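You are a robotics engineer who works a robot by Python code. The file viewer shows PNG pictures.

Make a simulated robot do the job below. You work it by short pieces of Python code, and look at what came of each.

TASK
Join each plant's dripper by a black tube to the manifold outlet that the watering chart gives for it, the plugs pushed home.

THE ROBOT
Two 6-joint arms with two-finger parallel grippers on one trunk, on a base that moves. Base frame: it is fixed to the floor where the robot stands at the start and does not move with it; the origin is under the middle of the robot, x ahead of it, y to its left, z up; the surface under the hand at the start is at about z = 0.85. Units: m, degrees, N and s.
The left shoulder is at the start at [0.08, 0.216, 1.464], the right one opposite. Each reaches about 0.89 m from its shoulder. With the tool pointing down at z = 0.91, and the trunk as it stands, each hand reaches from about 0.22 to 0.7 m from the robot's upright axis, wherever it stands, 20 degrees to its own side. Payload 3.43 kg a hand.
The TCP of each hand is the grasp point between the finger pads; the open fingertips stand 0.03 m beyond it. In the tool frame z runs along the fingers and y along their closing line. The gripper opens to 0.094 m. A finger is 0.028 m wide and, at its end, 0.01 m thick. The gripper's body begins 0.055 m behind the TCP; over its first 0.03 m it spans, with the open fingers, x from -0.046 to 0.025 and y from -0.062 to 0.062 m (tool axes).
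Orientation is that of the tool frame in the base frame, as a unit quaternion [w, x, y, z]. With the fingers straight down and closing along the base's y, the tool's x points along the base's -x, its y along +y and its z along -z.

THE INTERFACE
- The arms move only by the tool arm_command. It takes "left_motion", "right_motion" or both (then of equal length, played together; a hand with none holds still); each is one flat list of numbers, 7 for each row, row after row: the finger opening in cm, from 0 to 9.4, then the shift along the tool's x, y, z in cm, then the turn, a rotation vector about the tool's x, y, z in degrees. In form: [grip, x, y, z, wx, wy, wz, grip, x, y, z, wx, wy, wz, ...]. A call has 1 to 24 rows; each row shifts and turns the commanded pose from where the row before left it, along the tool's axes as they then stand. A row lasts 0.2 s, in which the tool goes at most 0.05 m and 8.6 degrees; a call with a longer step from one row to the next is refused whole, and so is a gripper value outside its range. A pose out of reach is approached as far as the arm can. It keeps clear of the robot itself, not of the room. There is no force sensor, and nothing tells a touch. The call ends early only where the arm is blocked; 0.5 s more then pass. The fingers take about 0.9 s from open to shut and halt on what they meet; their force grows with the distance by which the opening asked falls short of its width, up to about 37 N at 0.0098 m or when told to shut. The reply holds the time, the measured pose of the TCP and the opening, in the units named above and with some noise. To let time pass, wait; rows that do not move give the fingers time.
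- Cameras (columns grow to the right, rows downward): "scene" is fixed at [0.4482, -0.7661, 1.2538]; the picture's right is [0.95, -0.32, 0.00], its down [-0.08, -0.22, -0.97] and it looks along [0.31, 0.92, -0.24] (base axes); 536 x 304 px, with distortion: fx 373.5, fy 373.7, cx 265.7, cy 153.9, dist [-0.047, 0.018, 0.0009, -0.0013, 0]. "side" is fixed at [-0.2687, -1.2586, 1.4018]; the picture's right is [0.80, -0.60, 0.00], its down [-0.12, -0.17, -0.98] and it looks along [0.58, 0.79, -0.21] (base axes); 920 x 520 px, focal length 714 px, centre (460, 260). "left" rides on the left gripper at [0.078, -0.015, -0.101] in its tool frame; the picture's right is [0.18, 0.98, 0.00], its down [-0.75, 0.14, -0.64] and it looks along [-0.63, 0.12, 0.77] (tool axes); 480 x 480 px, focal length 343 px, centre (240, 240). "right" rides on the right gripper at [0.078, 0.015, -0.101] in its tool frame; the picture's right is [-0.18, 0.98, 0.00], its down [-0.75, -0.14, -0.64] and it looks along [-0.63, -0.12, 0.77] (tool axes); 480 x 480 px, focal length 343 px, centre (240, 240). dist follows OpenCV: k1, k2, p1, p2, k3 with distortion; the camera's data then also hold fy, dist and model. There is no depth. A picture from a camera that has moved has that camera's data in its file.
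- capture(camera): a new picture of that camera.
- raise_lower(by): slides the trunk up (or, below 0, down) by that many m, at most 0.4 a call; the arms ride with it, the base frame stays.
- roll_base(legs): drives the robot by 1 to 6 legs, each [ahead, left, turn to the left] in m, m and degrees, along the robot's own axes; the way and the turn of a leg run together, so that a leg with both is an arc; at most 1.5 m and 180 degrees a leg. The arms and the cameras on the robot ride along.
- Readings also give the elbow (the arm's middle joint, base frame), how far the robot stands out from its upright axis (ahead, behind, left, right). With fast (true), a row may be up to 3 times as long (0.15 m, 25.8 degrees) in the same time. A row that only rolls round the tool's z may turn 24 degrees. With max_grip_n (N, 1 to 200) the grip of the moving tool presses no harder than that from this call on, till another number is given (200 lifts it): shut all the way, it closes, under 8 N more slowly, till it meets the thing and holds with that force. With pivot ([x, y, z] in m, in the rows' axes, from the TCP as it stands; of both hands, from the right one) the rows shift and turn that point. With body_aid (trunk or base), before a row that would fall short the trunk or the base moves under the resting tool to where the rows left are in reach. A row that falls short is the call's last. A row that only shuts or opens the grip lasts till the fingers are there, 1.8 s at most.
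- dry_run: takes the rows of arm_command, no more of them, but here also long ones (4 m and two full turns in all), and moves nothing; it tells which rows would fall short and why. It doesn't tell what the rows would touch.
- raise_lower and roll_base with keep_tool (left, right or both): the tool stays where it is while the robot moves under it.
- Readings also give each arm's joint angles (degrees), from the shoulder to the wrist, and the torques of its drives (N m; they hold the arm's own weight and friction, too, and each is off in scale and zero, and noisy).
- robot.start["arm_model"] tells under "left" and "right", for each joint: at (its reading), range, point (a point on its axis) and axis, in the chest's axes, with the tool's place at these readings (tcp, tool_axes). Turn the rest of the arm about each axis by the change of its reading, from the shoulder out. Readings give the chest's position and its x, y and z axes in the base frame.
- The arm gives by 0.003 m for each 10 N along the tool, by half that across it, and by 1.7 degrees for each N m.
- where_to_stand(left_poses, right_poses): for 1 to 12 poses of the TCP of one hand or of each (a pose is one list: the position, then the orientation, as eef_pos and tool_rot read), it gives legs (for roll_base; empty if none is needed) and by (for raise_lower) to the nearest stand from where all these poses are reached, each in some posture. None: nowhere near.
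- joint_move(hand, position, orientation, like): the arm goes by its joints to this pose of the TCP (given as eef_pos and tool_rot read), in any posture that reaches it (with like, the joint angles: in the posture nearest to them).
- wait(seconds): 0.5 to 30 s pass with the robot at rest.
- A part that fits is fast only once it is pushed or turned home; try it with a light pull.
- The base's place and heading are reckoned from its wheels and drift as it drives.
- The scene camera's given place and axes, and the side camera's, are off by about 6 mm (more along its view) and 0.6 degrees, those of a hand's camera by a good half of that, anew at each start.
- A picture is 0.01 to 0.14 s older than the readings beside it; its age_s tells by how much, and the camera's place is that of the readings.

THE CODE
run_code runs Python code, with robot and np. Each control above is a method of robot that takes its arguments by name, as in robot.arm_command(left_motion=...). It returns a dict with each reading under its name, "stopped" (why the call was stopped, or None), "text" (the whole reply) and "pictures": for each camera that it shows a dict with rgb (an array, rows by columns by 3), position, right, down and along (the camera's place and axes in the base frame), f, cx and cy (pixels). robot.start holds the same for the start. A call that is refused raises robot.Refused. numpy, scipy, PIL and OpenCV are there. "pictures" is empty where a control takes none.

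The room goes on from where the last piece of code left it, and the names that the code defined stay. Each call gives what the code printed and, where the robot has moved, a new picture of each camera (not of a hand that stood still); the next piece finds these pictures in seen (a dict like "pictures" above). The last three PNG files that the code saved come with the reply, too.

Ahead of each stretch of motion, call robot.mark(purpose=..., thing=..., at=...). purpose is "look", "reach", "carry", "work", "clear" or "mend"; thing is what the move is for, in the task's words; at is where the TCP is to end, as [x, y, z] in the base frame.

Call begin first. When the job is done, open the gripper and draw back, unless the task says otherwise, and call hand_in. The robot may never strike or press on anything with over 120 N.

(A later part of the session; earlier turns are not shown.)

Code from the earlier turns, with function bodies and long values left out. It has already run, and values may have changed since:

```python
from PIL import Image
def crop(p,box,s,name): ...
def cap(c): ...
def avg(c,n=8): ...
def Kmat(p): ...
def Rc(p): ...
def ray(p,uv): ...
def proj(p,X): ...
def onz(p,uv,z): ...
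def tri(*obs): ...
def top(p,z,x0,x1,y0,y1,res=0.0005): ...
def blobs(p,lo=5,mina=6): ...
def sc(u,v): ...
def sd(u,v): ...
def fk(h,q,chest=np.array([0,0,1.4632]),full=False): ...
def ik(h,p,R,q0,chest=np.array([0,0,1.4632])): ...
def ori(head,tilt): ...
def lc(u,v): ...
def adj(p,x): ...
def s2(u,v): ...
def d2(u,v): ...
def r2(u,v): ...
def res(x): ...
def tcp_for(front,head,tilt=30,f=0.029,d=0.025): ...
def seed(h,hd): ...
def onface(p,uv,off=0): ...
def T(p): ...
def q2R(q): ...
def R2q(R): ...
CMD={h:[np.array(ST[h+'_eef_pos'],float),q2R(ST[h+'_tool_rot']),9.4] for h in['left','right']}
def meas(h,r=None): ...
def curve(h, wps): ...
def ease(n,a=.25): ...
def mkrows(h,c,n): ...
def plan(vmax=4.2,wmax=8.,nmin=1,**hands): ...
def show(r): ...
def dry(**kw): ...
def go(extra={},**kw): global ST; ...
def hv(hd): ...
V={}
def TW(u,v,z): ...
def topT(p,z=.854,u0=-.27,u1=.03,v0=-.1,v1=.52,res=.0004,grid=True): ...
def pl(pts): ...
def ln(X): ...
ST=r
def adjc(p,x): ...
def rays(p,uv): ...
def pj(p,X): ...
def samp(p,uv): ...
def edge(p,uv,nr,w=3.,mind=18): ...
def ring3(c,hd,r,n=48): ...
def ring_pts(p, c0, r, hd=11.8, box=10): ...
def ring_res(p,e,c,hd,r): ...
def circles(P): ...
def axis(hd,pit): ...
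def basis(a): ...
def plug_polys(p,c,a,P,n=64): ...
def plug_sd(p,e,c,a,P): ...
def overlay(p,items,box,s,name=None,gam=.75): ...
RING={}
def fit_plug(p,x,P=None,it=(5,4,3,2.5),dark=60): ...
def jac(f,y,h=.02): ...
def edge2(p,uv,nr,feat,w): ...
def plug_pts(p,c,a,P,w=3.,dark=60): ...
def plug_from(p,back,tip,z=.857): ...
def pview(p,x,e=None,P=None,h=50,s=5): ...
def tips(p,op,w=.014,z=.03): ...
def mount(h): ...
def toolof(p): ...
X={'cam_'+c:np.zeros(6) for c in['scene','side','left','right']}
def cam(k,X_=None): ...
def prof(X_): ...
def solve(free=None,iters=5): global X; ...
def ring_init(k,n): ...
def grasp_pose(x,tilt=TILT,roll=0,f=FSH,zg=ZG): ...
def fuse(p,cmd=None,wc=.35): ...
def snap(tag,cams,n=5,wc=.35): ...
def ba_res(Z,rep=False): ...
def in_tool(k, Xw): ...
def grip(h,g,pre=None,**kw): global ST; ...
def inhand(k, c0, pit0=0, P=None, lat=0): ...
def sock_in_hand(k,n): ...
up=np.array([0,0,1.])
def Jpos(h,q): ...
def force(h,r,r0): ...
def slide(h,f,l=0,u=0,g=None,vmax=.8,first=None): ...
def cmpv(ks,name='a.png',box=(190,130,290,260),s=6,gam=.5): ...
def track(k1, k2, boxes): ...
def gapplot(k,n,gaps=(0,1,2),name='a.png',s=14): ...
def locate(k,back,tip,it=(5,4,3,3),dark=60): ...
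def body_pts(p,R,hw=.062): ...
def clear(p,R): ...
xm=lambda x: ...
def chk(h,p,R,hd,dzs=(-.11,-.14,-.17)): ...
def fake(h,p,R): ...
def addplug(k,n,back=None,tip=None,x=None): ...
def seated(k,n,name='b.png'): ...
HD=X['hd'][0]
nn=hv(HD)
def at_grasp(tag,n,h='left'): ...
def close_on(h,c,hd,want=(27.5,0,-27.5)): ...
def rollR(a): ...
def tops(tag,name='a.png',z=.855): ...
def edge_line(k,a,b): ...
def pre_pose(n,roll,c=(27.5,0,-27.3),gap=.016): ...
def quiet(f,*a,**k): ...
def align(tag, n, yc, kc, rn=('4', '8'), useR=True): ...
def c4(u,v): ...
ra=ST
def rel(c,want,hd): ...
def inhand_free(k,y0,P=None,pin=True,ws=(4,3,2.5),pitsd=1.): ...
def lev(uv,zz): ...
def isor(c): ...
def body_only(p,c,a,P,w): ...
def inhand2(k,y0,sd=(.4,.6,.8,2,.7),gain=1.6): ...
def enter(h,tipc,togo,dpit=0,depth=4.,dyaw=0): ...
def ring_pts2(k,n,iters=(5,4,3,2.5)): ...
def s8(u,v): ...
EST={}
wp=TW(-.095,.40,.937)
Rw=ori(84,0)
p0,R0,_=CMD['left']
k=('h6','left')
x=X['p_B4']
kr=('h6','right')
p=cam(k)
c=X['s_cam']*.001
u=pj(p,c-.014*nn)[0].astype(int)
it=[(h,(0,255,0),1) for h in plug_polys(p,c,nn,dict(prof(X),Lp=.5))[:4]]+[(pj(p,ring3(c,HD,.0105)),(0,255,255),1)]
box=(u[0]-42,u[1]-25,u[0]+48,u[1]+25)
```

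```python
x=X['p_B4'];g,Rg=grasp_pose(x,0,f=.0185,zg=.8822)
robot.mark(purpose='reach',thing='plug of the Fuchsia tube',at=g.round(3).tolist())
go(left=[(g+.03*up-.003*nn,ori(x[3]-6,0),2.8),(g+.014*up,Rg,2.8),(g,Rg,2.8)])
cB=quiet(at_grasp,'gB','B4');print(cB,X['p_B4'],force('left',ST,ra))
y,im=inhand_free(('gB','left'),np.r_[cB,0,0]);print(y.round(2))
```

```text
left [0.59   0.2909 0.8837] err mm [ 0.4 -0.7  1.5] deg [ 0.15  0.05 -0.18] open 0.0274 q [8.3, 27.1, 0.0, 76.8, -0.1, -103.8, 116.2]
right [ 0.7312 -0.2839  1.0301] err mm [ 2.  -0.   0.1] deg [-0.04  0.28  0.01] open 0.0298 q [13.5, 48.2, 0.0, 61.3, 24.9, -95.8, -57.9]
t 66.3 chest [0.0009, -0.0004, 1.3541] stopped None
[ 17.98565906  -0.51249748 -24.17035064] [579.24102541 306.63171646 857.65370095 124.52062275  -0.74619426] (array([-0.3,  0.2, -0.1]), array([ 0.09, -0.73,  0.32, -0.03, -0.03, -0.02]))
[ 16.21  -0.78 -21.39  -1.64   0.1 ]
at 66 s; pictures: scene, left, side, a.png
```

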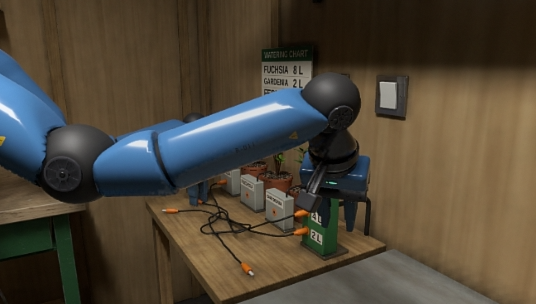

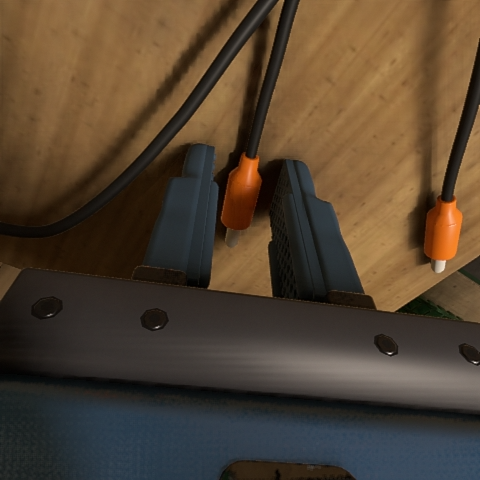

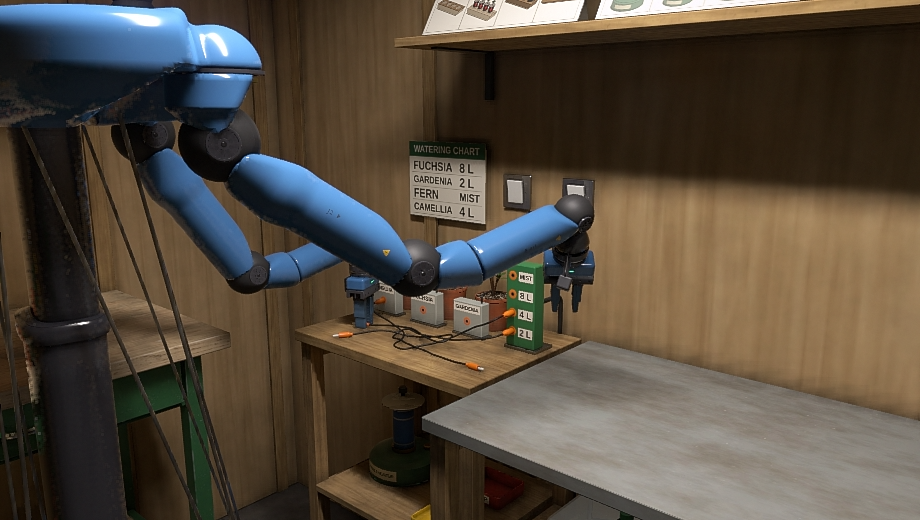

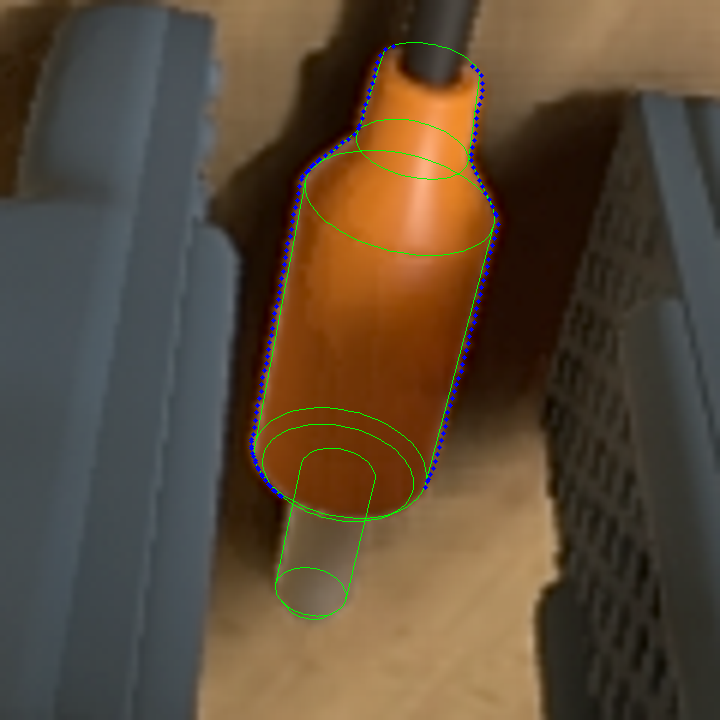

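```python
grip('left',0,pre=-.0007*hv(124.5)-.0005*up)
snap('cB',['left'],8,wc=0);yB,im=inhand2(('cB','left'),[18.7,.2,-24.3,-.7,0]);print(yB.round(2));Image.fromarray(im).save('a.png')
tgt,Rt=pre_pose('fuch',0,c=(yB[0],.2,yB[2]),gap=.010)
if .011<ST['left_opening']<.015:
    robot.mark(purpose='carry',thing='Fuchsia tube plug to the Fuchsia dripper',at=tgt.round(3).tolist())
    p0=CMD['left'][0]
    r=go(left=[(p0+.022*up+.006*hv(124),ori(118,0),0),(TW(-.10,.385,.928),ori(80,0),0),(TW(-.075,.345,.934),ori(42,0),0)],vmax=2)
    snap('m4',['left','scene','side'],6)
    tops('m4','b.png');crop(V['m4','scene'],(150,175,320,290),8,'c.png')
```

```text
left [0.5899 0.2896 0.8828] err mm [-0.1 -1.5  1.1] deg [ 0.1  -0.05  0.13] open 0.0124 q [8.2, 27.1, 0.0, 76.7, -0.1, -103.8, 116.7]
right [ 0.7312 -0.2839  1.0301] err mm [ 2.  -0.   0.1] deg [-0.04  0.28  0.01] open 0.0298 q [13.5, 48.2, 0.0, 61.3, 25.0, -95.8, -57.9]
t 67.7 chest [0.0009, -0.0004, 1.3541] stopped None
[ 18.61   0.04 -24.41  -2.54  -0.15]
left [0.6357 0.2537 0.9345] err mm [0.1 0.6 0.5] deg [ 0.26 -0.02  0.45] open 0.0124 q [3.7, 35.9, 0.0, 71.2, -0.3, -107.1, 38.6]
right [ 0.7313 -0.2839  1.0301] err mm [ 2.1 -0.   0.1] deg [-0.04  0.28  0.01] open 0.0298 q [13.5, 48.2, 0.0, 61.3, 24.9, -95.8, -57.9]
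t 70.8 chest [0.001, -0.0004, 1.3541] stopped None
at 71 s; pictures: scene, left, side, a.png, b.png, c.png
```

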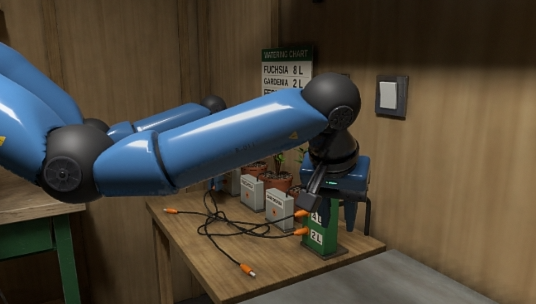

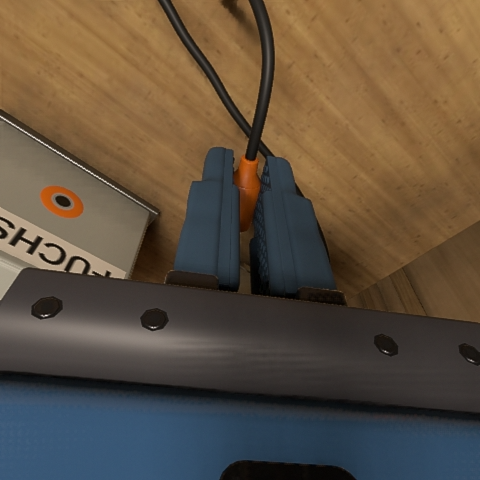

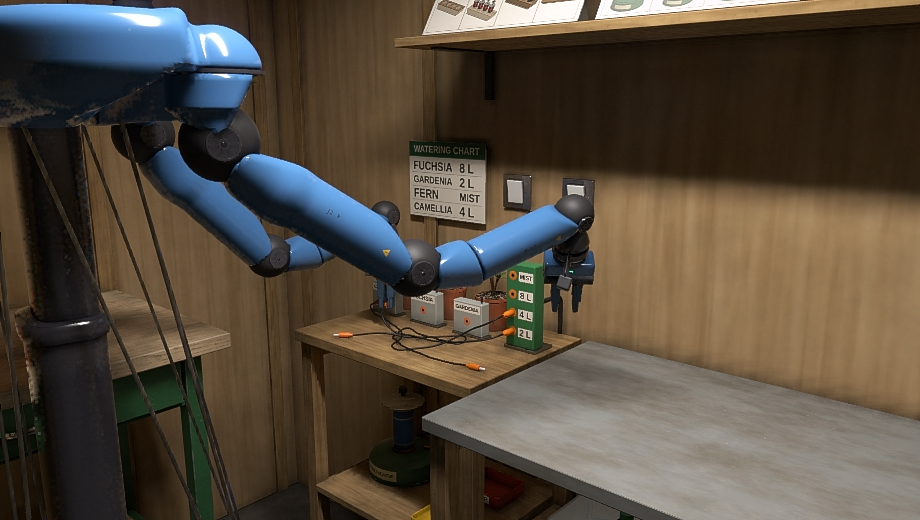

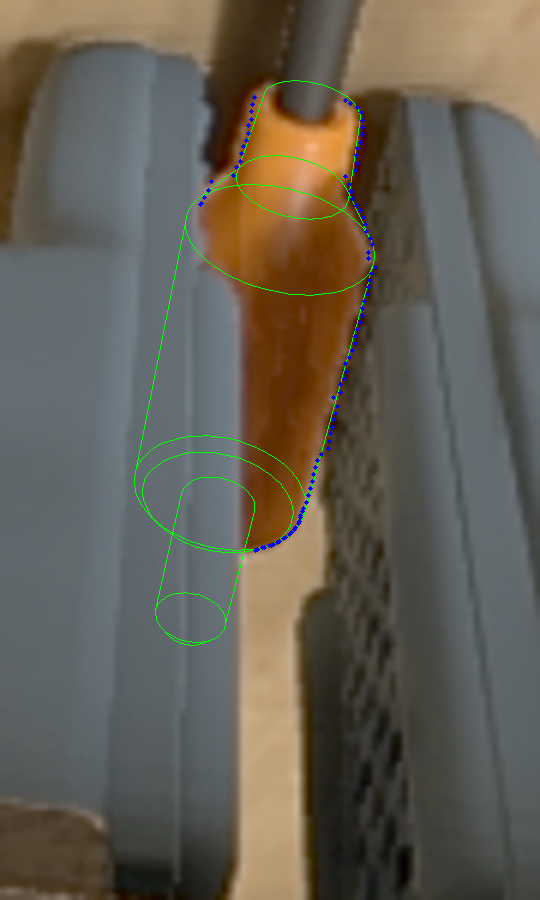

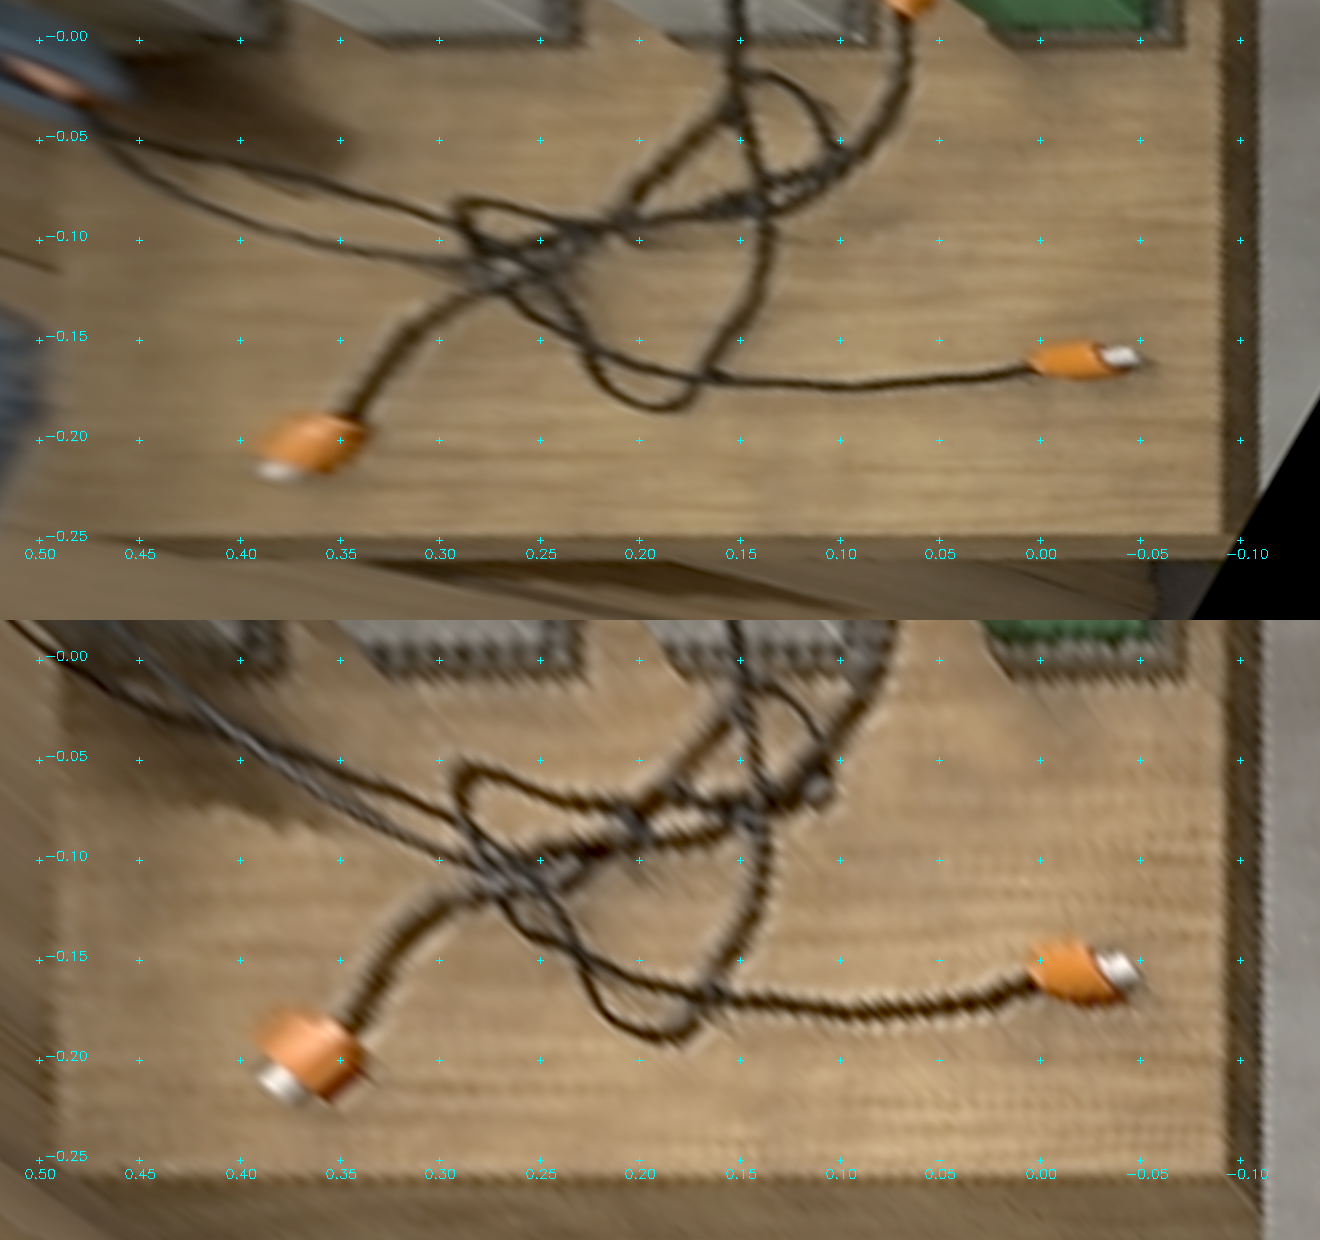

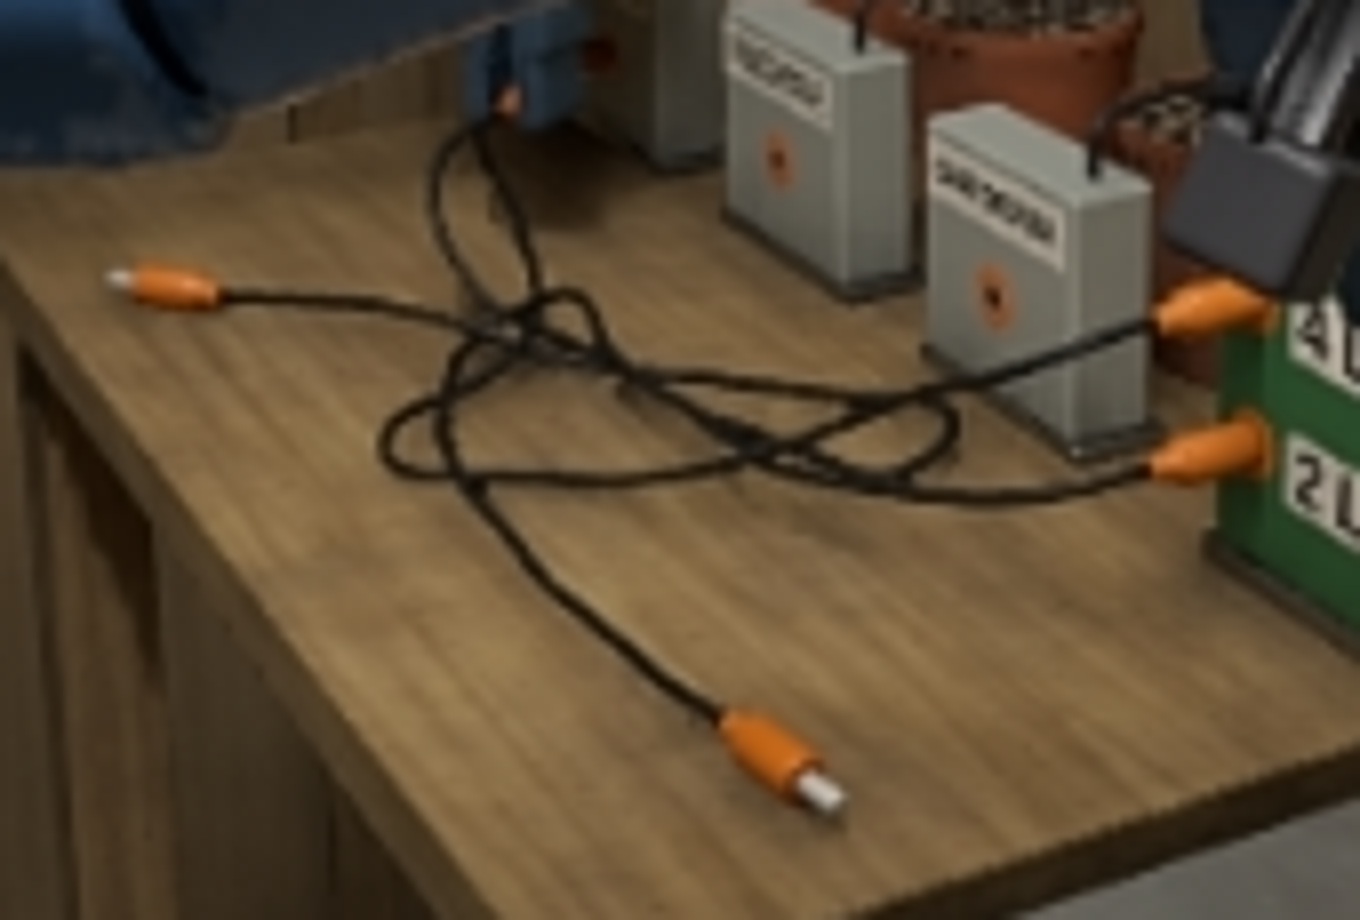

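```python
k=('m4','left');RING[k,'fuch']=ring_pts2(k,'fuch');print(len(RING[k,'fuch']))
r0=go(left=[(TW(-.052,.302,.925),ori(20,1),0),(tgt,ori(HD,2),0)],vmax=1.6)
snap('ifa',['left','scene','side'],8,wc=.25)
k=('ifa','left');y3,i3=inhand2(k,yB);print(y3.round(2));Image.fromarray(i3).save('a.png')
RING[k,'fuch']=ring_pts2(k,'fuch');print(len(RING[k,'fuch']),sock_in_hand(k,'fuch').round(2))
quiet(solve,lambda q:q in(('v',k),('v',('m4','left')),'s_fuch','cam_left',('v',('h4','left')),('v',('gD','left')),('v',('h1','left'))),3);s=sock_in_hand(k,'fuch');print('socket',s.round(2),X['v',k].round(2),X['s_fuch'],X['cam_left'])
y3,i3=inhand2(k,y3);tip=y3[:3]+axis(y3[4],y3[3])*13.6;print(y3.round(2),'tip',tip.round(2),'to go',(s-tip).round(2))
p=cam(k);overlay(p,[(RING[k,'fuch'],(0,0,255),0),(pj(p,ring3(X['s_fuch']*.001,HD,X['rr'][1]*.001)),(0,255,255),1)],(200,220,280,300),8,'b.png');tops('ifa','c.png')
```

```text
96
left [0.6776 0.2035 0.9146] err mm [-1.4 -1.1  0.1] deg [ 0.38 -0.03  0.1 ] open 0.0124 q [-1.4, 42.4, 0.0, 55.8, -0.8, -96.4, 12.9]
right [ 0.7312 -0.2839  1.0301] err mm [ 2.  -0.   0.1] deg [-0.04  0.28  0.01] open 0.0298 q [13.5, 48.2, 0.0, 61.3, 24.9, -95.8, -57.9]
t 72.4 chest [0.0009, -0.0005, 1.3541] stopped None
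[ 18.82  -0.24 -24.25  -3.49   0.7 ]
13 [ 41.74   0.47 -25.95]
socket [ 41.55   0.96 -26.1 ] [ 0.02  0.03 -0.   -0.5   0.16  0.07] [720.44970723 213.20235665 889.99647705] [ 0.10677645 -0.0511709  -0.08429388 -1.5275164   1.72061969  1.91952025]
[ 18.85  -0.21 -24.32  -3.73   0.79] tip [ 32.42  -0.03 -25.21] to go [ 9.13  0.98 -0.89]
at 73 s; pictures: scene, left, side, a.png, b.png, c.png
```

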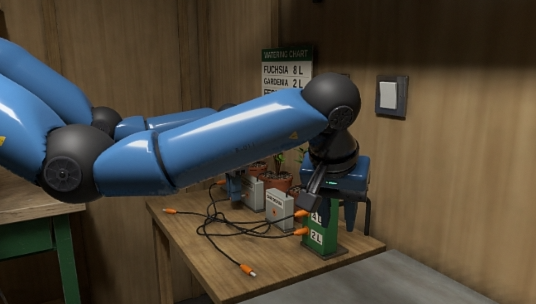

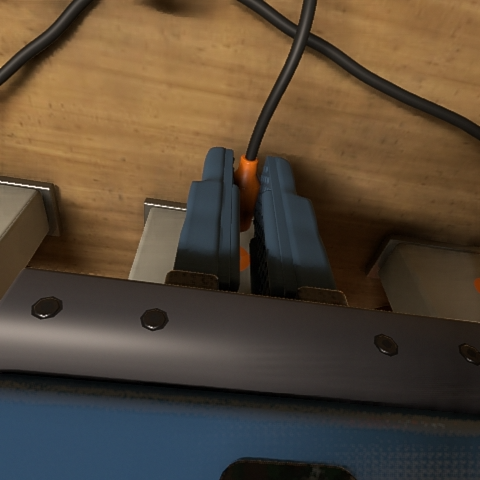

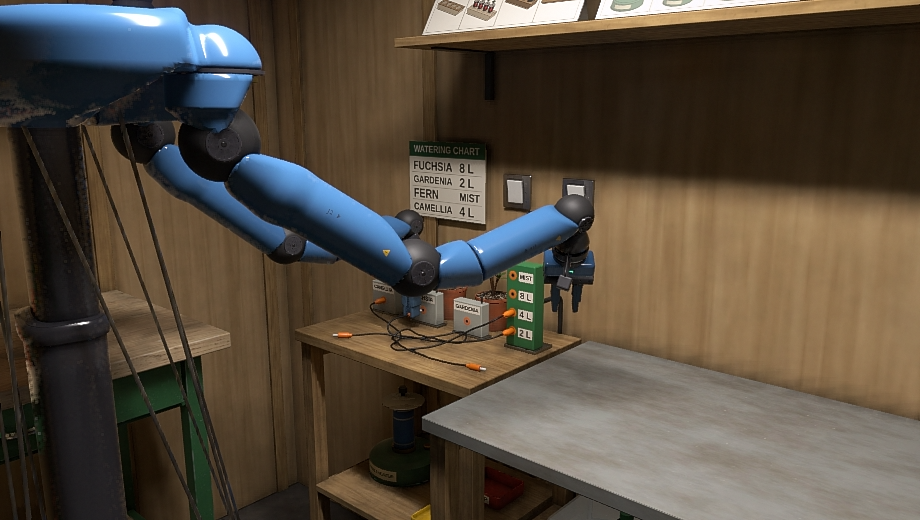

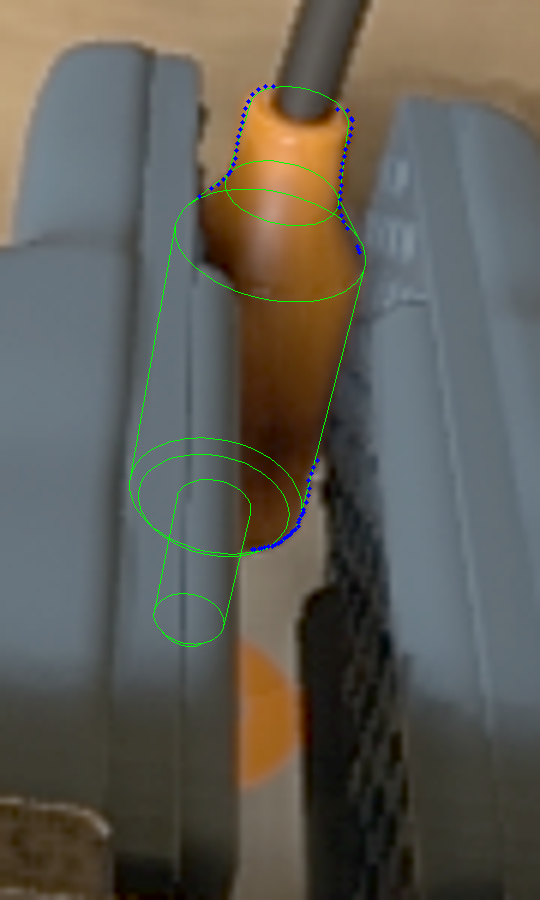

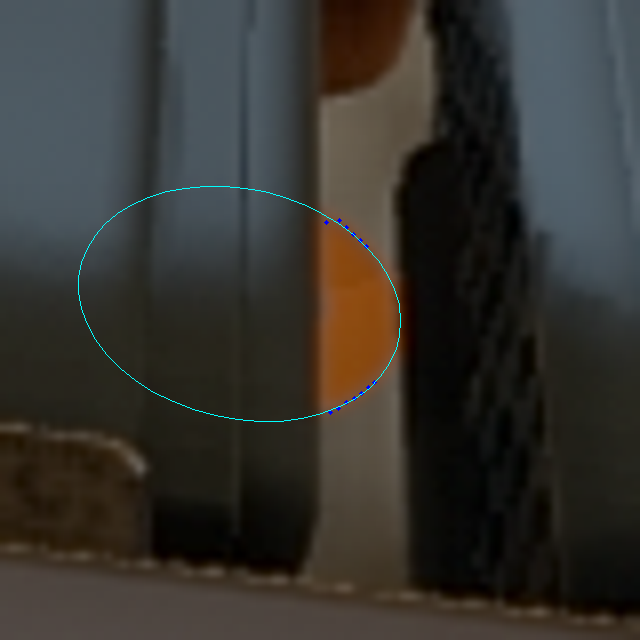

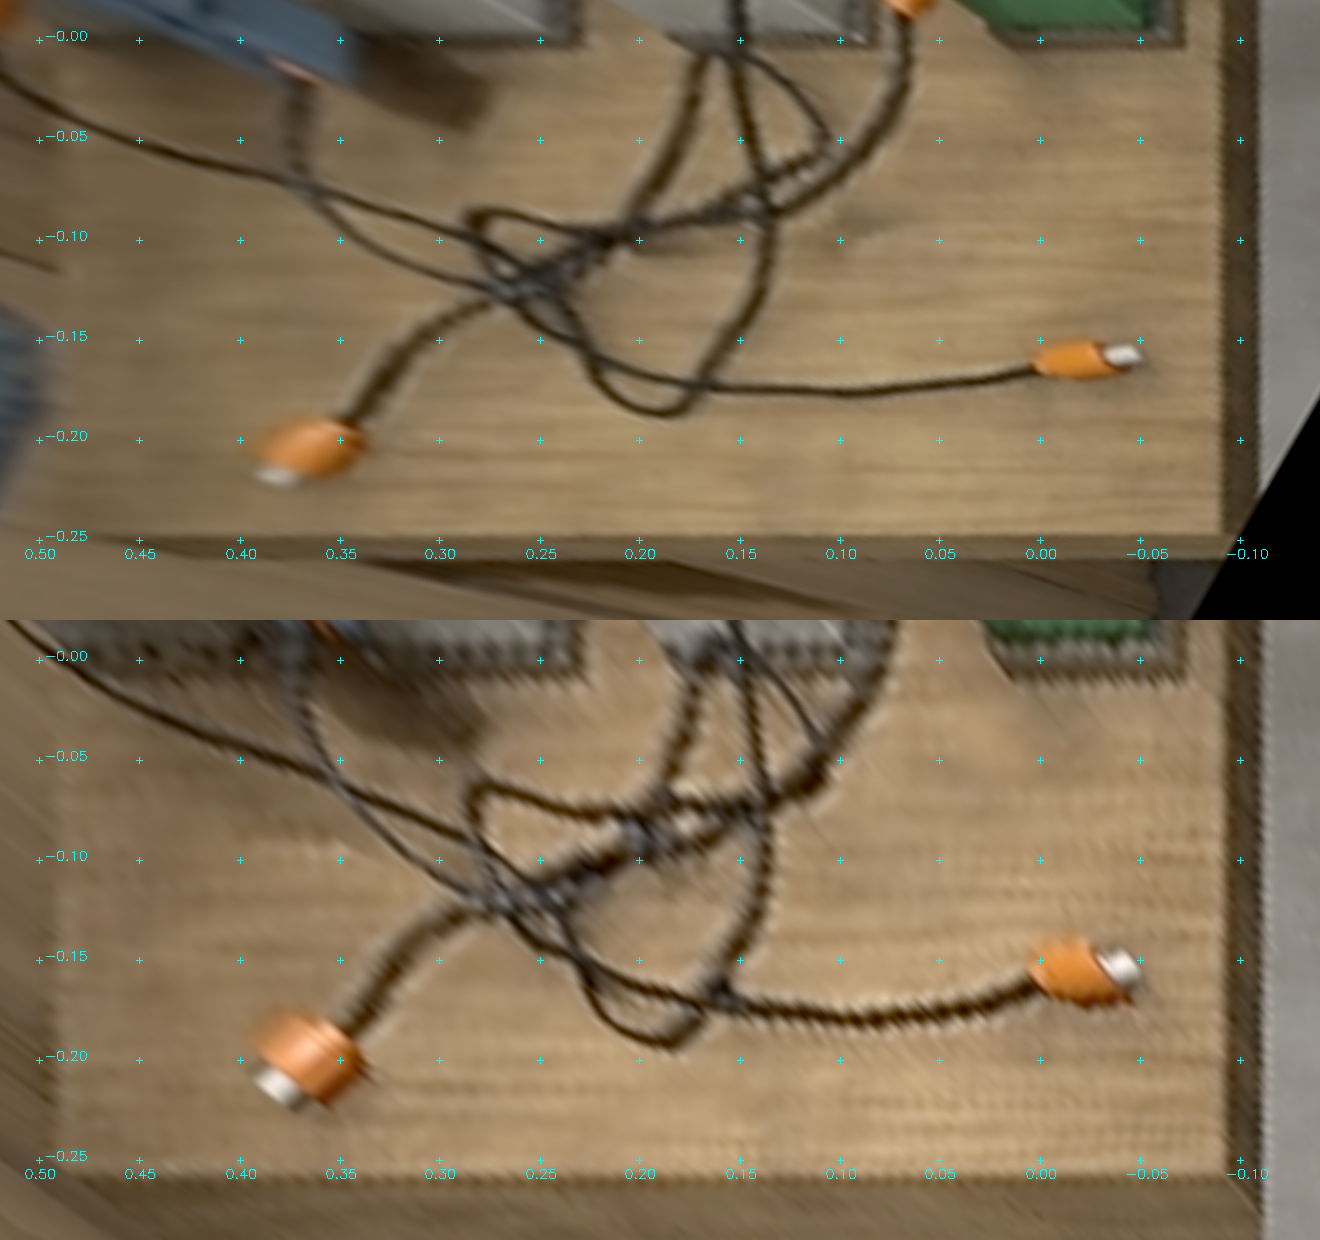

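```python
robot.mark(purpose='work',thing='push the plug into the Fuchsia dripper',at=(CMD['left'][0]+.023*nn).round(3).tolist())
r=enter('left',tip,np.array([9.1,.8,-.9]),0,depth=6.5)
print(force('left',r,r0));snap('ifb',['left'],8,wc=0)
cmpv([('ifa','left'),('ifb','left')],'c.png',box=(190,130,290,310),s=5)
k=('ifb','left');y4,i4=inhand2(k,y3);print(y4.round(2));RING[k,'fuch']=ring_pts2(k,'fuch');quiet(solve,lambda q:q==('v',k),3);s=sock_in_hand(k,'fuch');print(len(RING.pop((k,'fuch'))),'socket',s.round(2))
```

```text
left [0.6928 0.2076 0.9145] err mm [-1.3 -0.9  0.6] deg [ 0.05 -0.18 -0.02] open 0.0124 q [-0.9, 45.9, 0.0, 49.0, -0.5, -93.0, 12.4]
right [ 0.7301 -0.2839  1.0291] err mm [ 0.9 -0.  -0.9] deg [ 0.01  0.18 -0.  ] open 0.0298 q [13.5, 48.2, 0.0, 61.3, 24.9, -95.8, -57.9]
t 73.7 chest [-0.0002, 0.0, 1.3541] stopped None
(array([ 3.1,  0.2, -0.7]), array([ 0.  ,  0.3 ,  0.94, -0.33,  0.62, -0.06]))
[ 18.86  -0.71 -23.71  -2.64  -0.1 ]
5 socket [ 27.4   -0.01 -25.2 ]
at 74 s; pictures: scene, left, side, c.png
```

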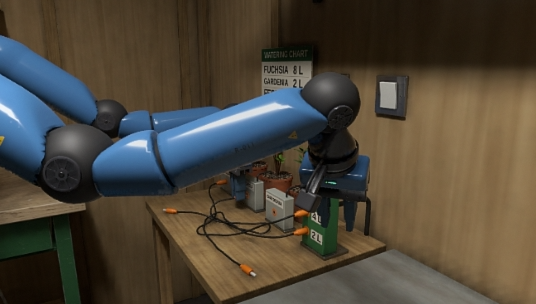

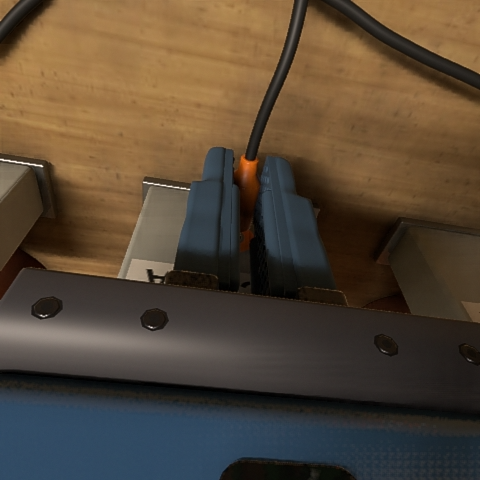

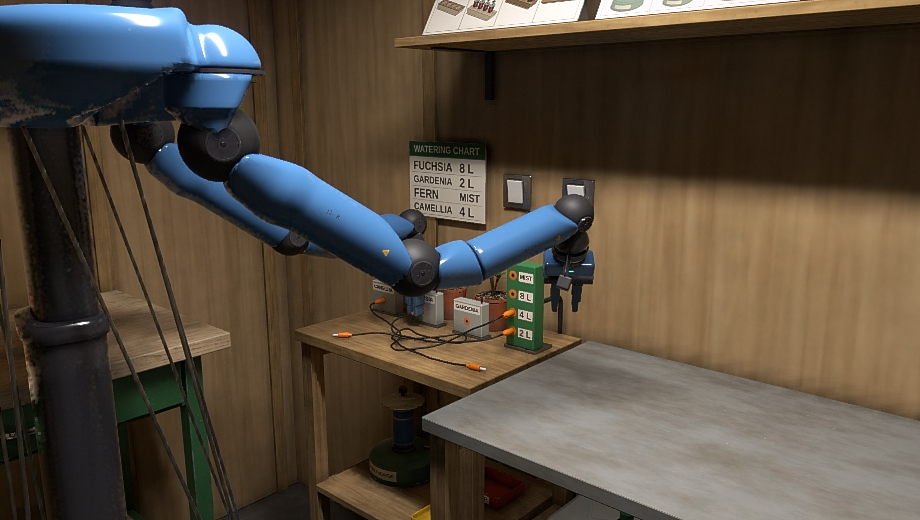

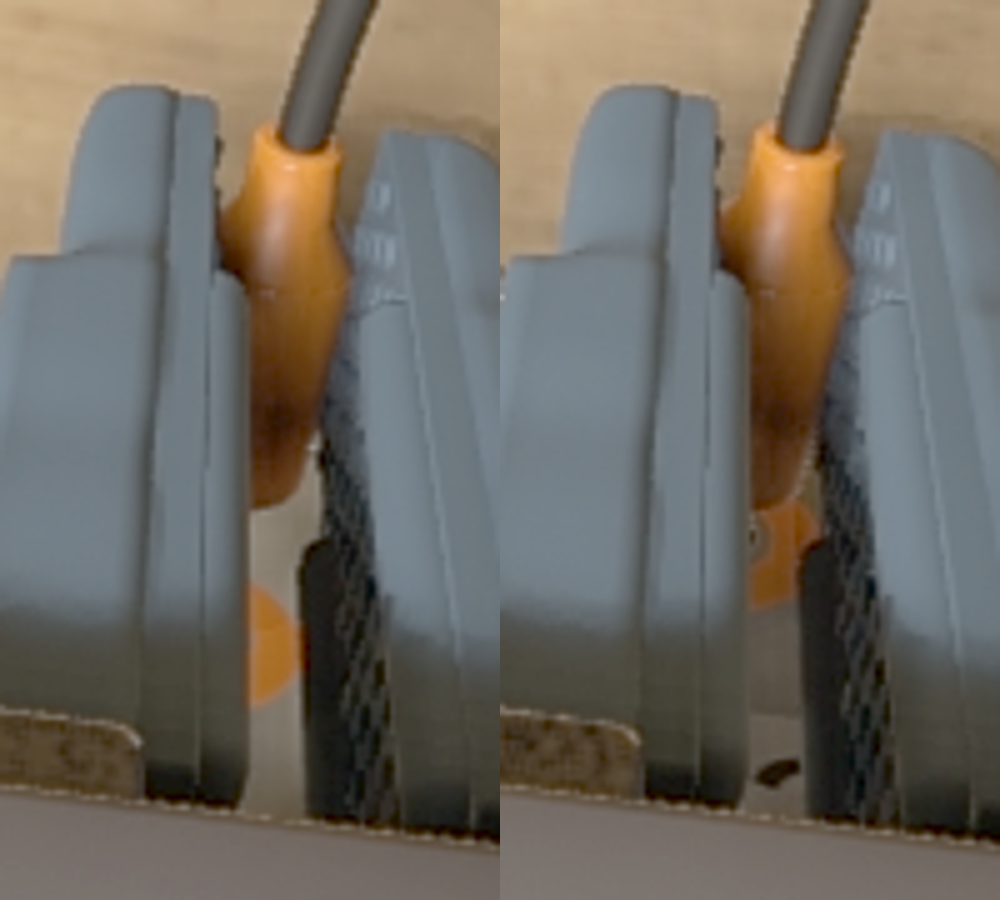

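```python
r=slide('left',16.5,vmax=.45)
print(force('left',r,r0));snap('ifc',['left'],12,wc=0)
cmpv([('icd','left'),('ifc','left')],'c.png',box=(220,200,270,260),s=12)
```

```text
left [0.6995 0.2093 0.9152] err mm [-10.8  -2.5   1.3] deg [ 0.01  1.31 -0.13] open 0.0124 q [-0.6, 50.4, 0.0, 40.2, -0.3, -90.0, 12.1]
right [ 0.7281 -0.2851  1.0305] err mm [-1.1 -1.2  0.5] deg [ 0.06  0.08 -0.01] open 0.0298 q [13.5, 48.2, 0.0, 61.3, 24.9, -95.8, -57.9]
t 74.9 chest [-0.0037, -0.001, 1.3537] stopped None
(array([22. ,  0.4, -2. ]), array([ 3.04,  8.33,  4.3 , -1.03,  4.39, -0.08]))
at 75 s; pictures: scene, right, left, side, c.png
```

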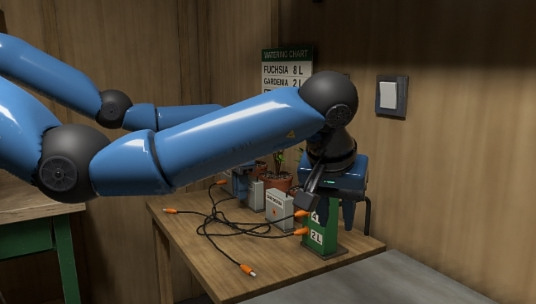

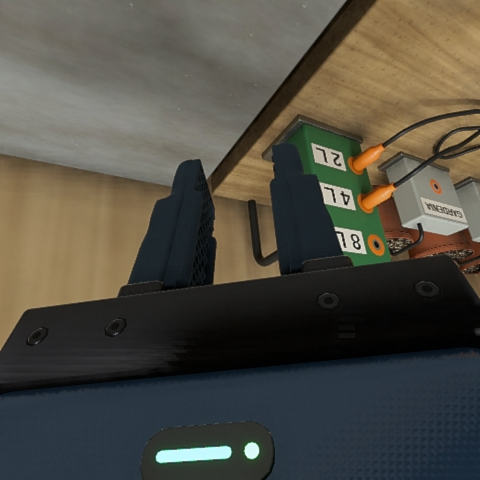

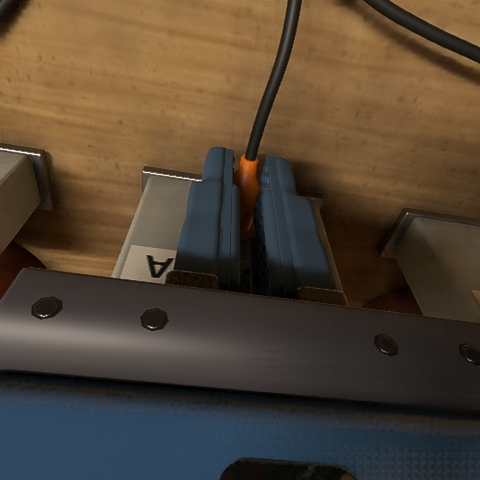

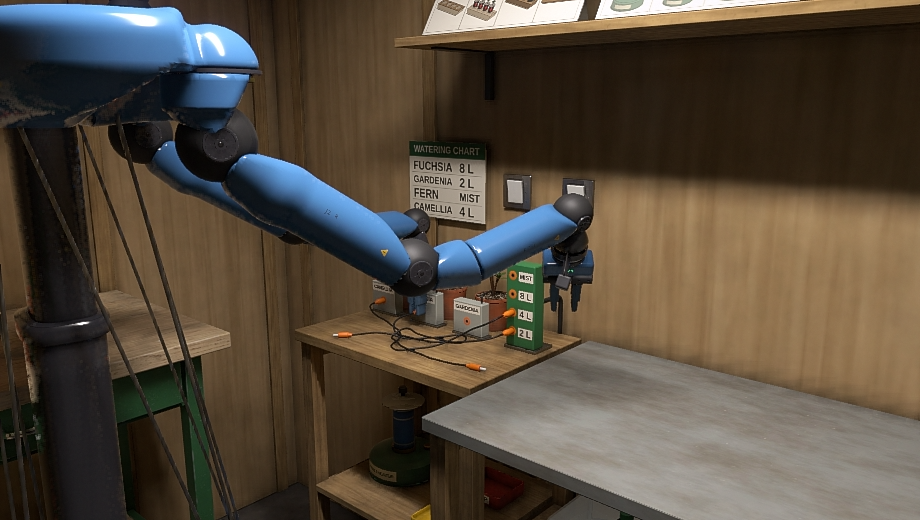

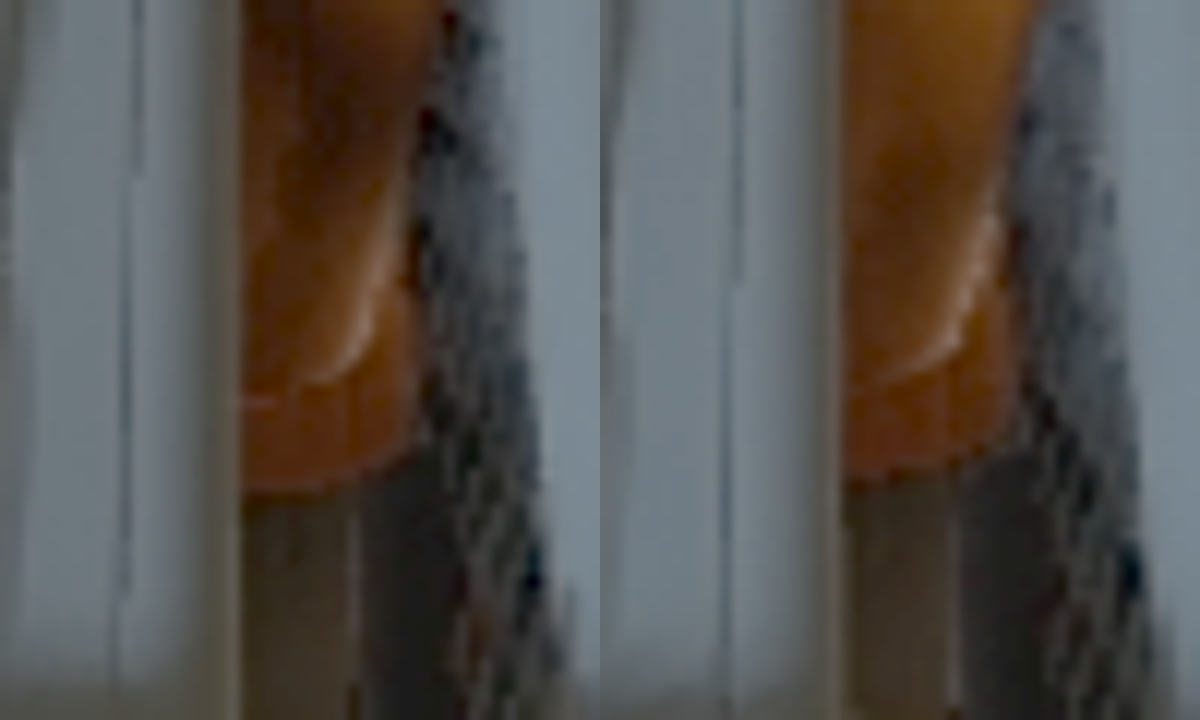

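```python
robot.mark(purpose='work',thing='light pull on the plug in the Fuchsia dripper',at=(CMD['left'][0]-.013*nn).round(3).tolist())
r=slide('left',-13.5,vmax=.45)
print(force('left',r,r0));snap('ifd',['left','scene','side','right'],12,wc=0)
cmpv([('ifc','left'),('ifd','left')],'c.png',box=(220,200,270,260),s=12)
tops('ifd','b.png');crop(V['ifd','scene'],(150,175,320,290),8,'a.png')
```

```text
left [0.6985 0.209  0.9148] err mm [ 1.4 -0.1  0.9] deg [ 0.17 -0.29  0.1 ] open 0.0124 q [-0.8, 47.0, 0.0, 47.3, -0.6, -91.9, 12.3]
right [ 0.7325 -0.2823  1.0294] err mm [ 3.3  1.6 -0.6] deg [0.07 0.33 0.04] open 0.0298 q [13.5, 48.2, 0.0, 61.3, 25.0, -95.8, -57.9]
t 75.9 chest [0.0018, 0.0017, 1.3526] stopped None
(array([-4.6,  0.5,  2.3]), array([-0.9 , -0.78, -0.01, -0.1 , -0.91,  0.  ]))
at 76 s; pictures: scene, right, side, c.png, b.png, a.png
```

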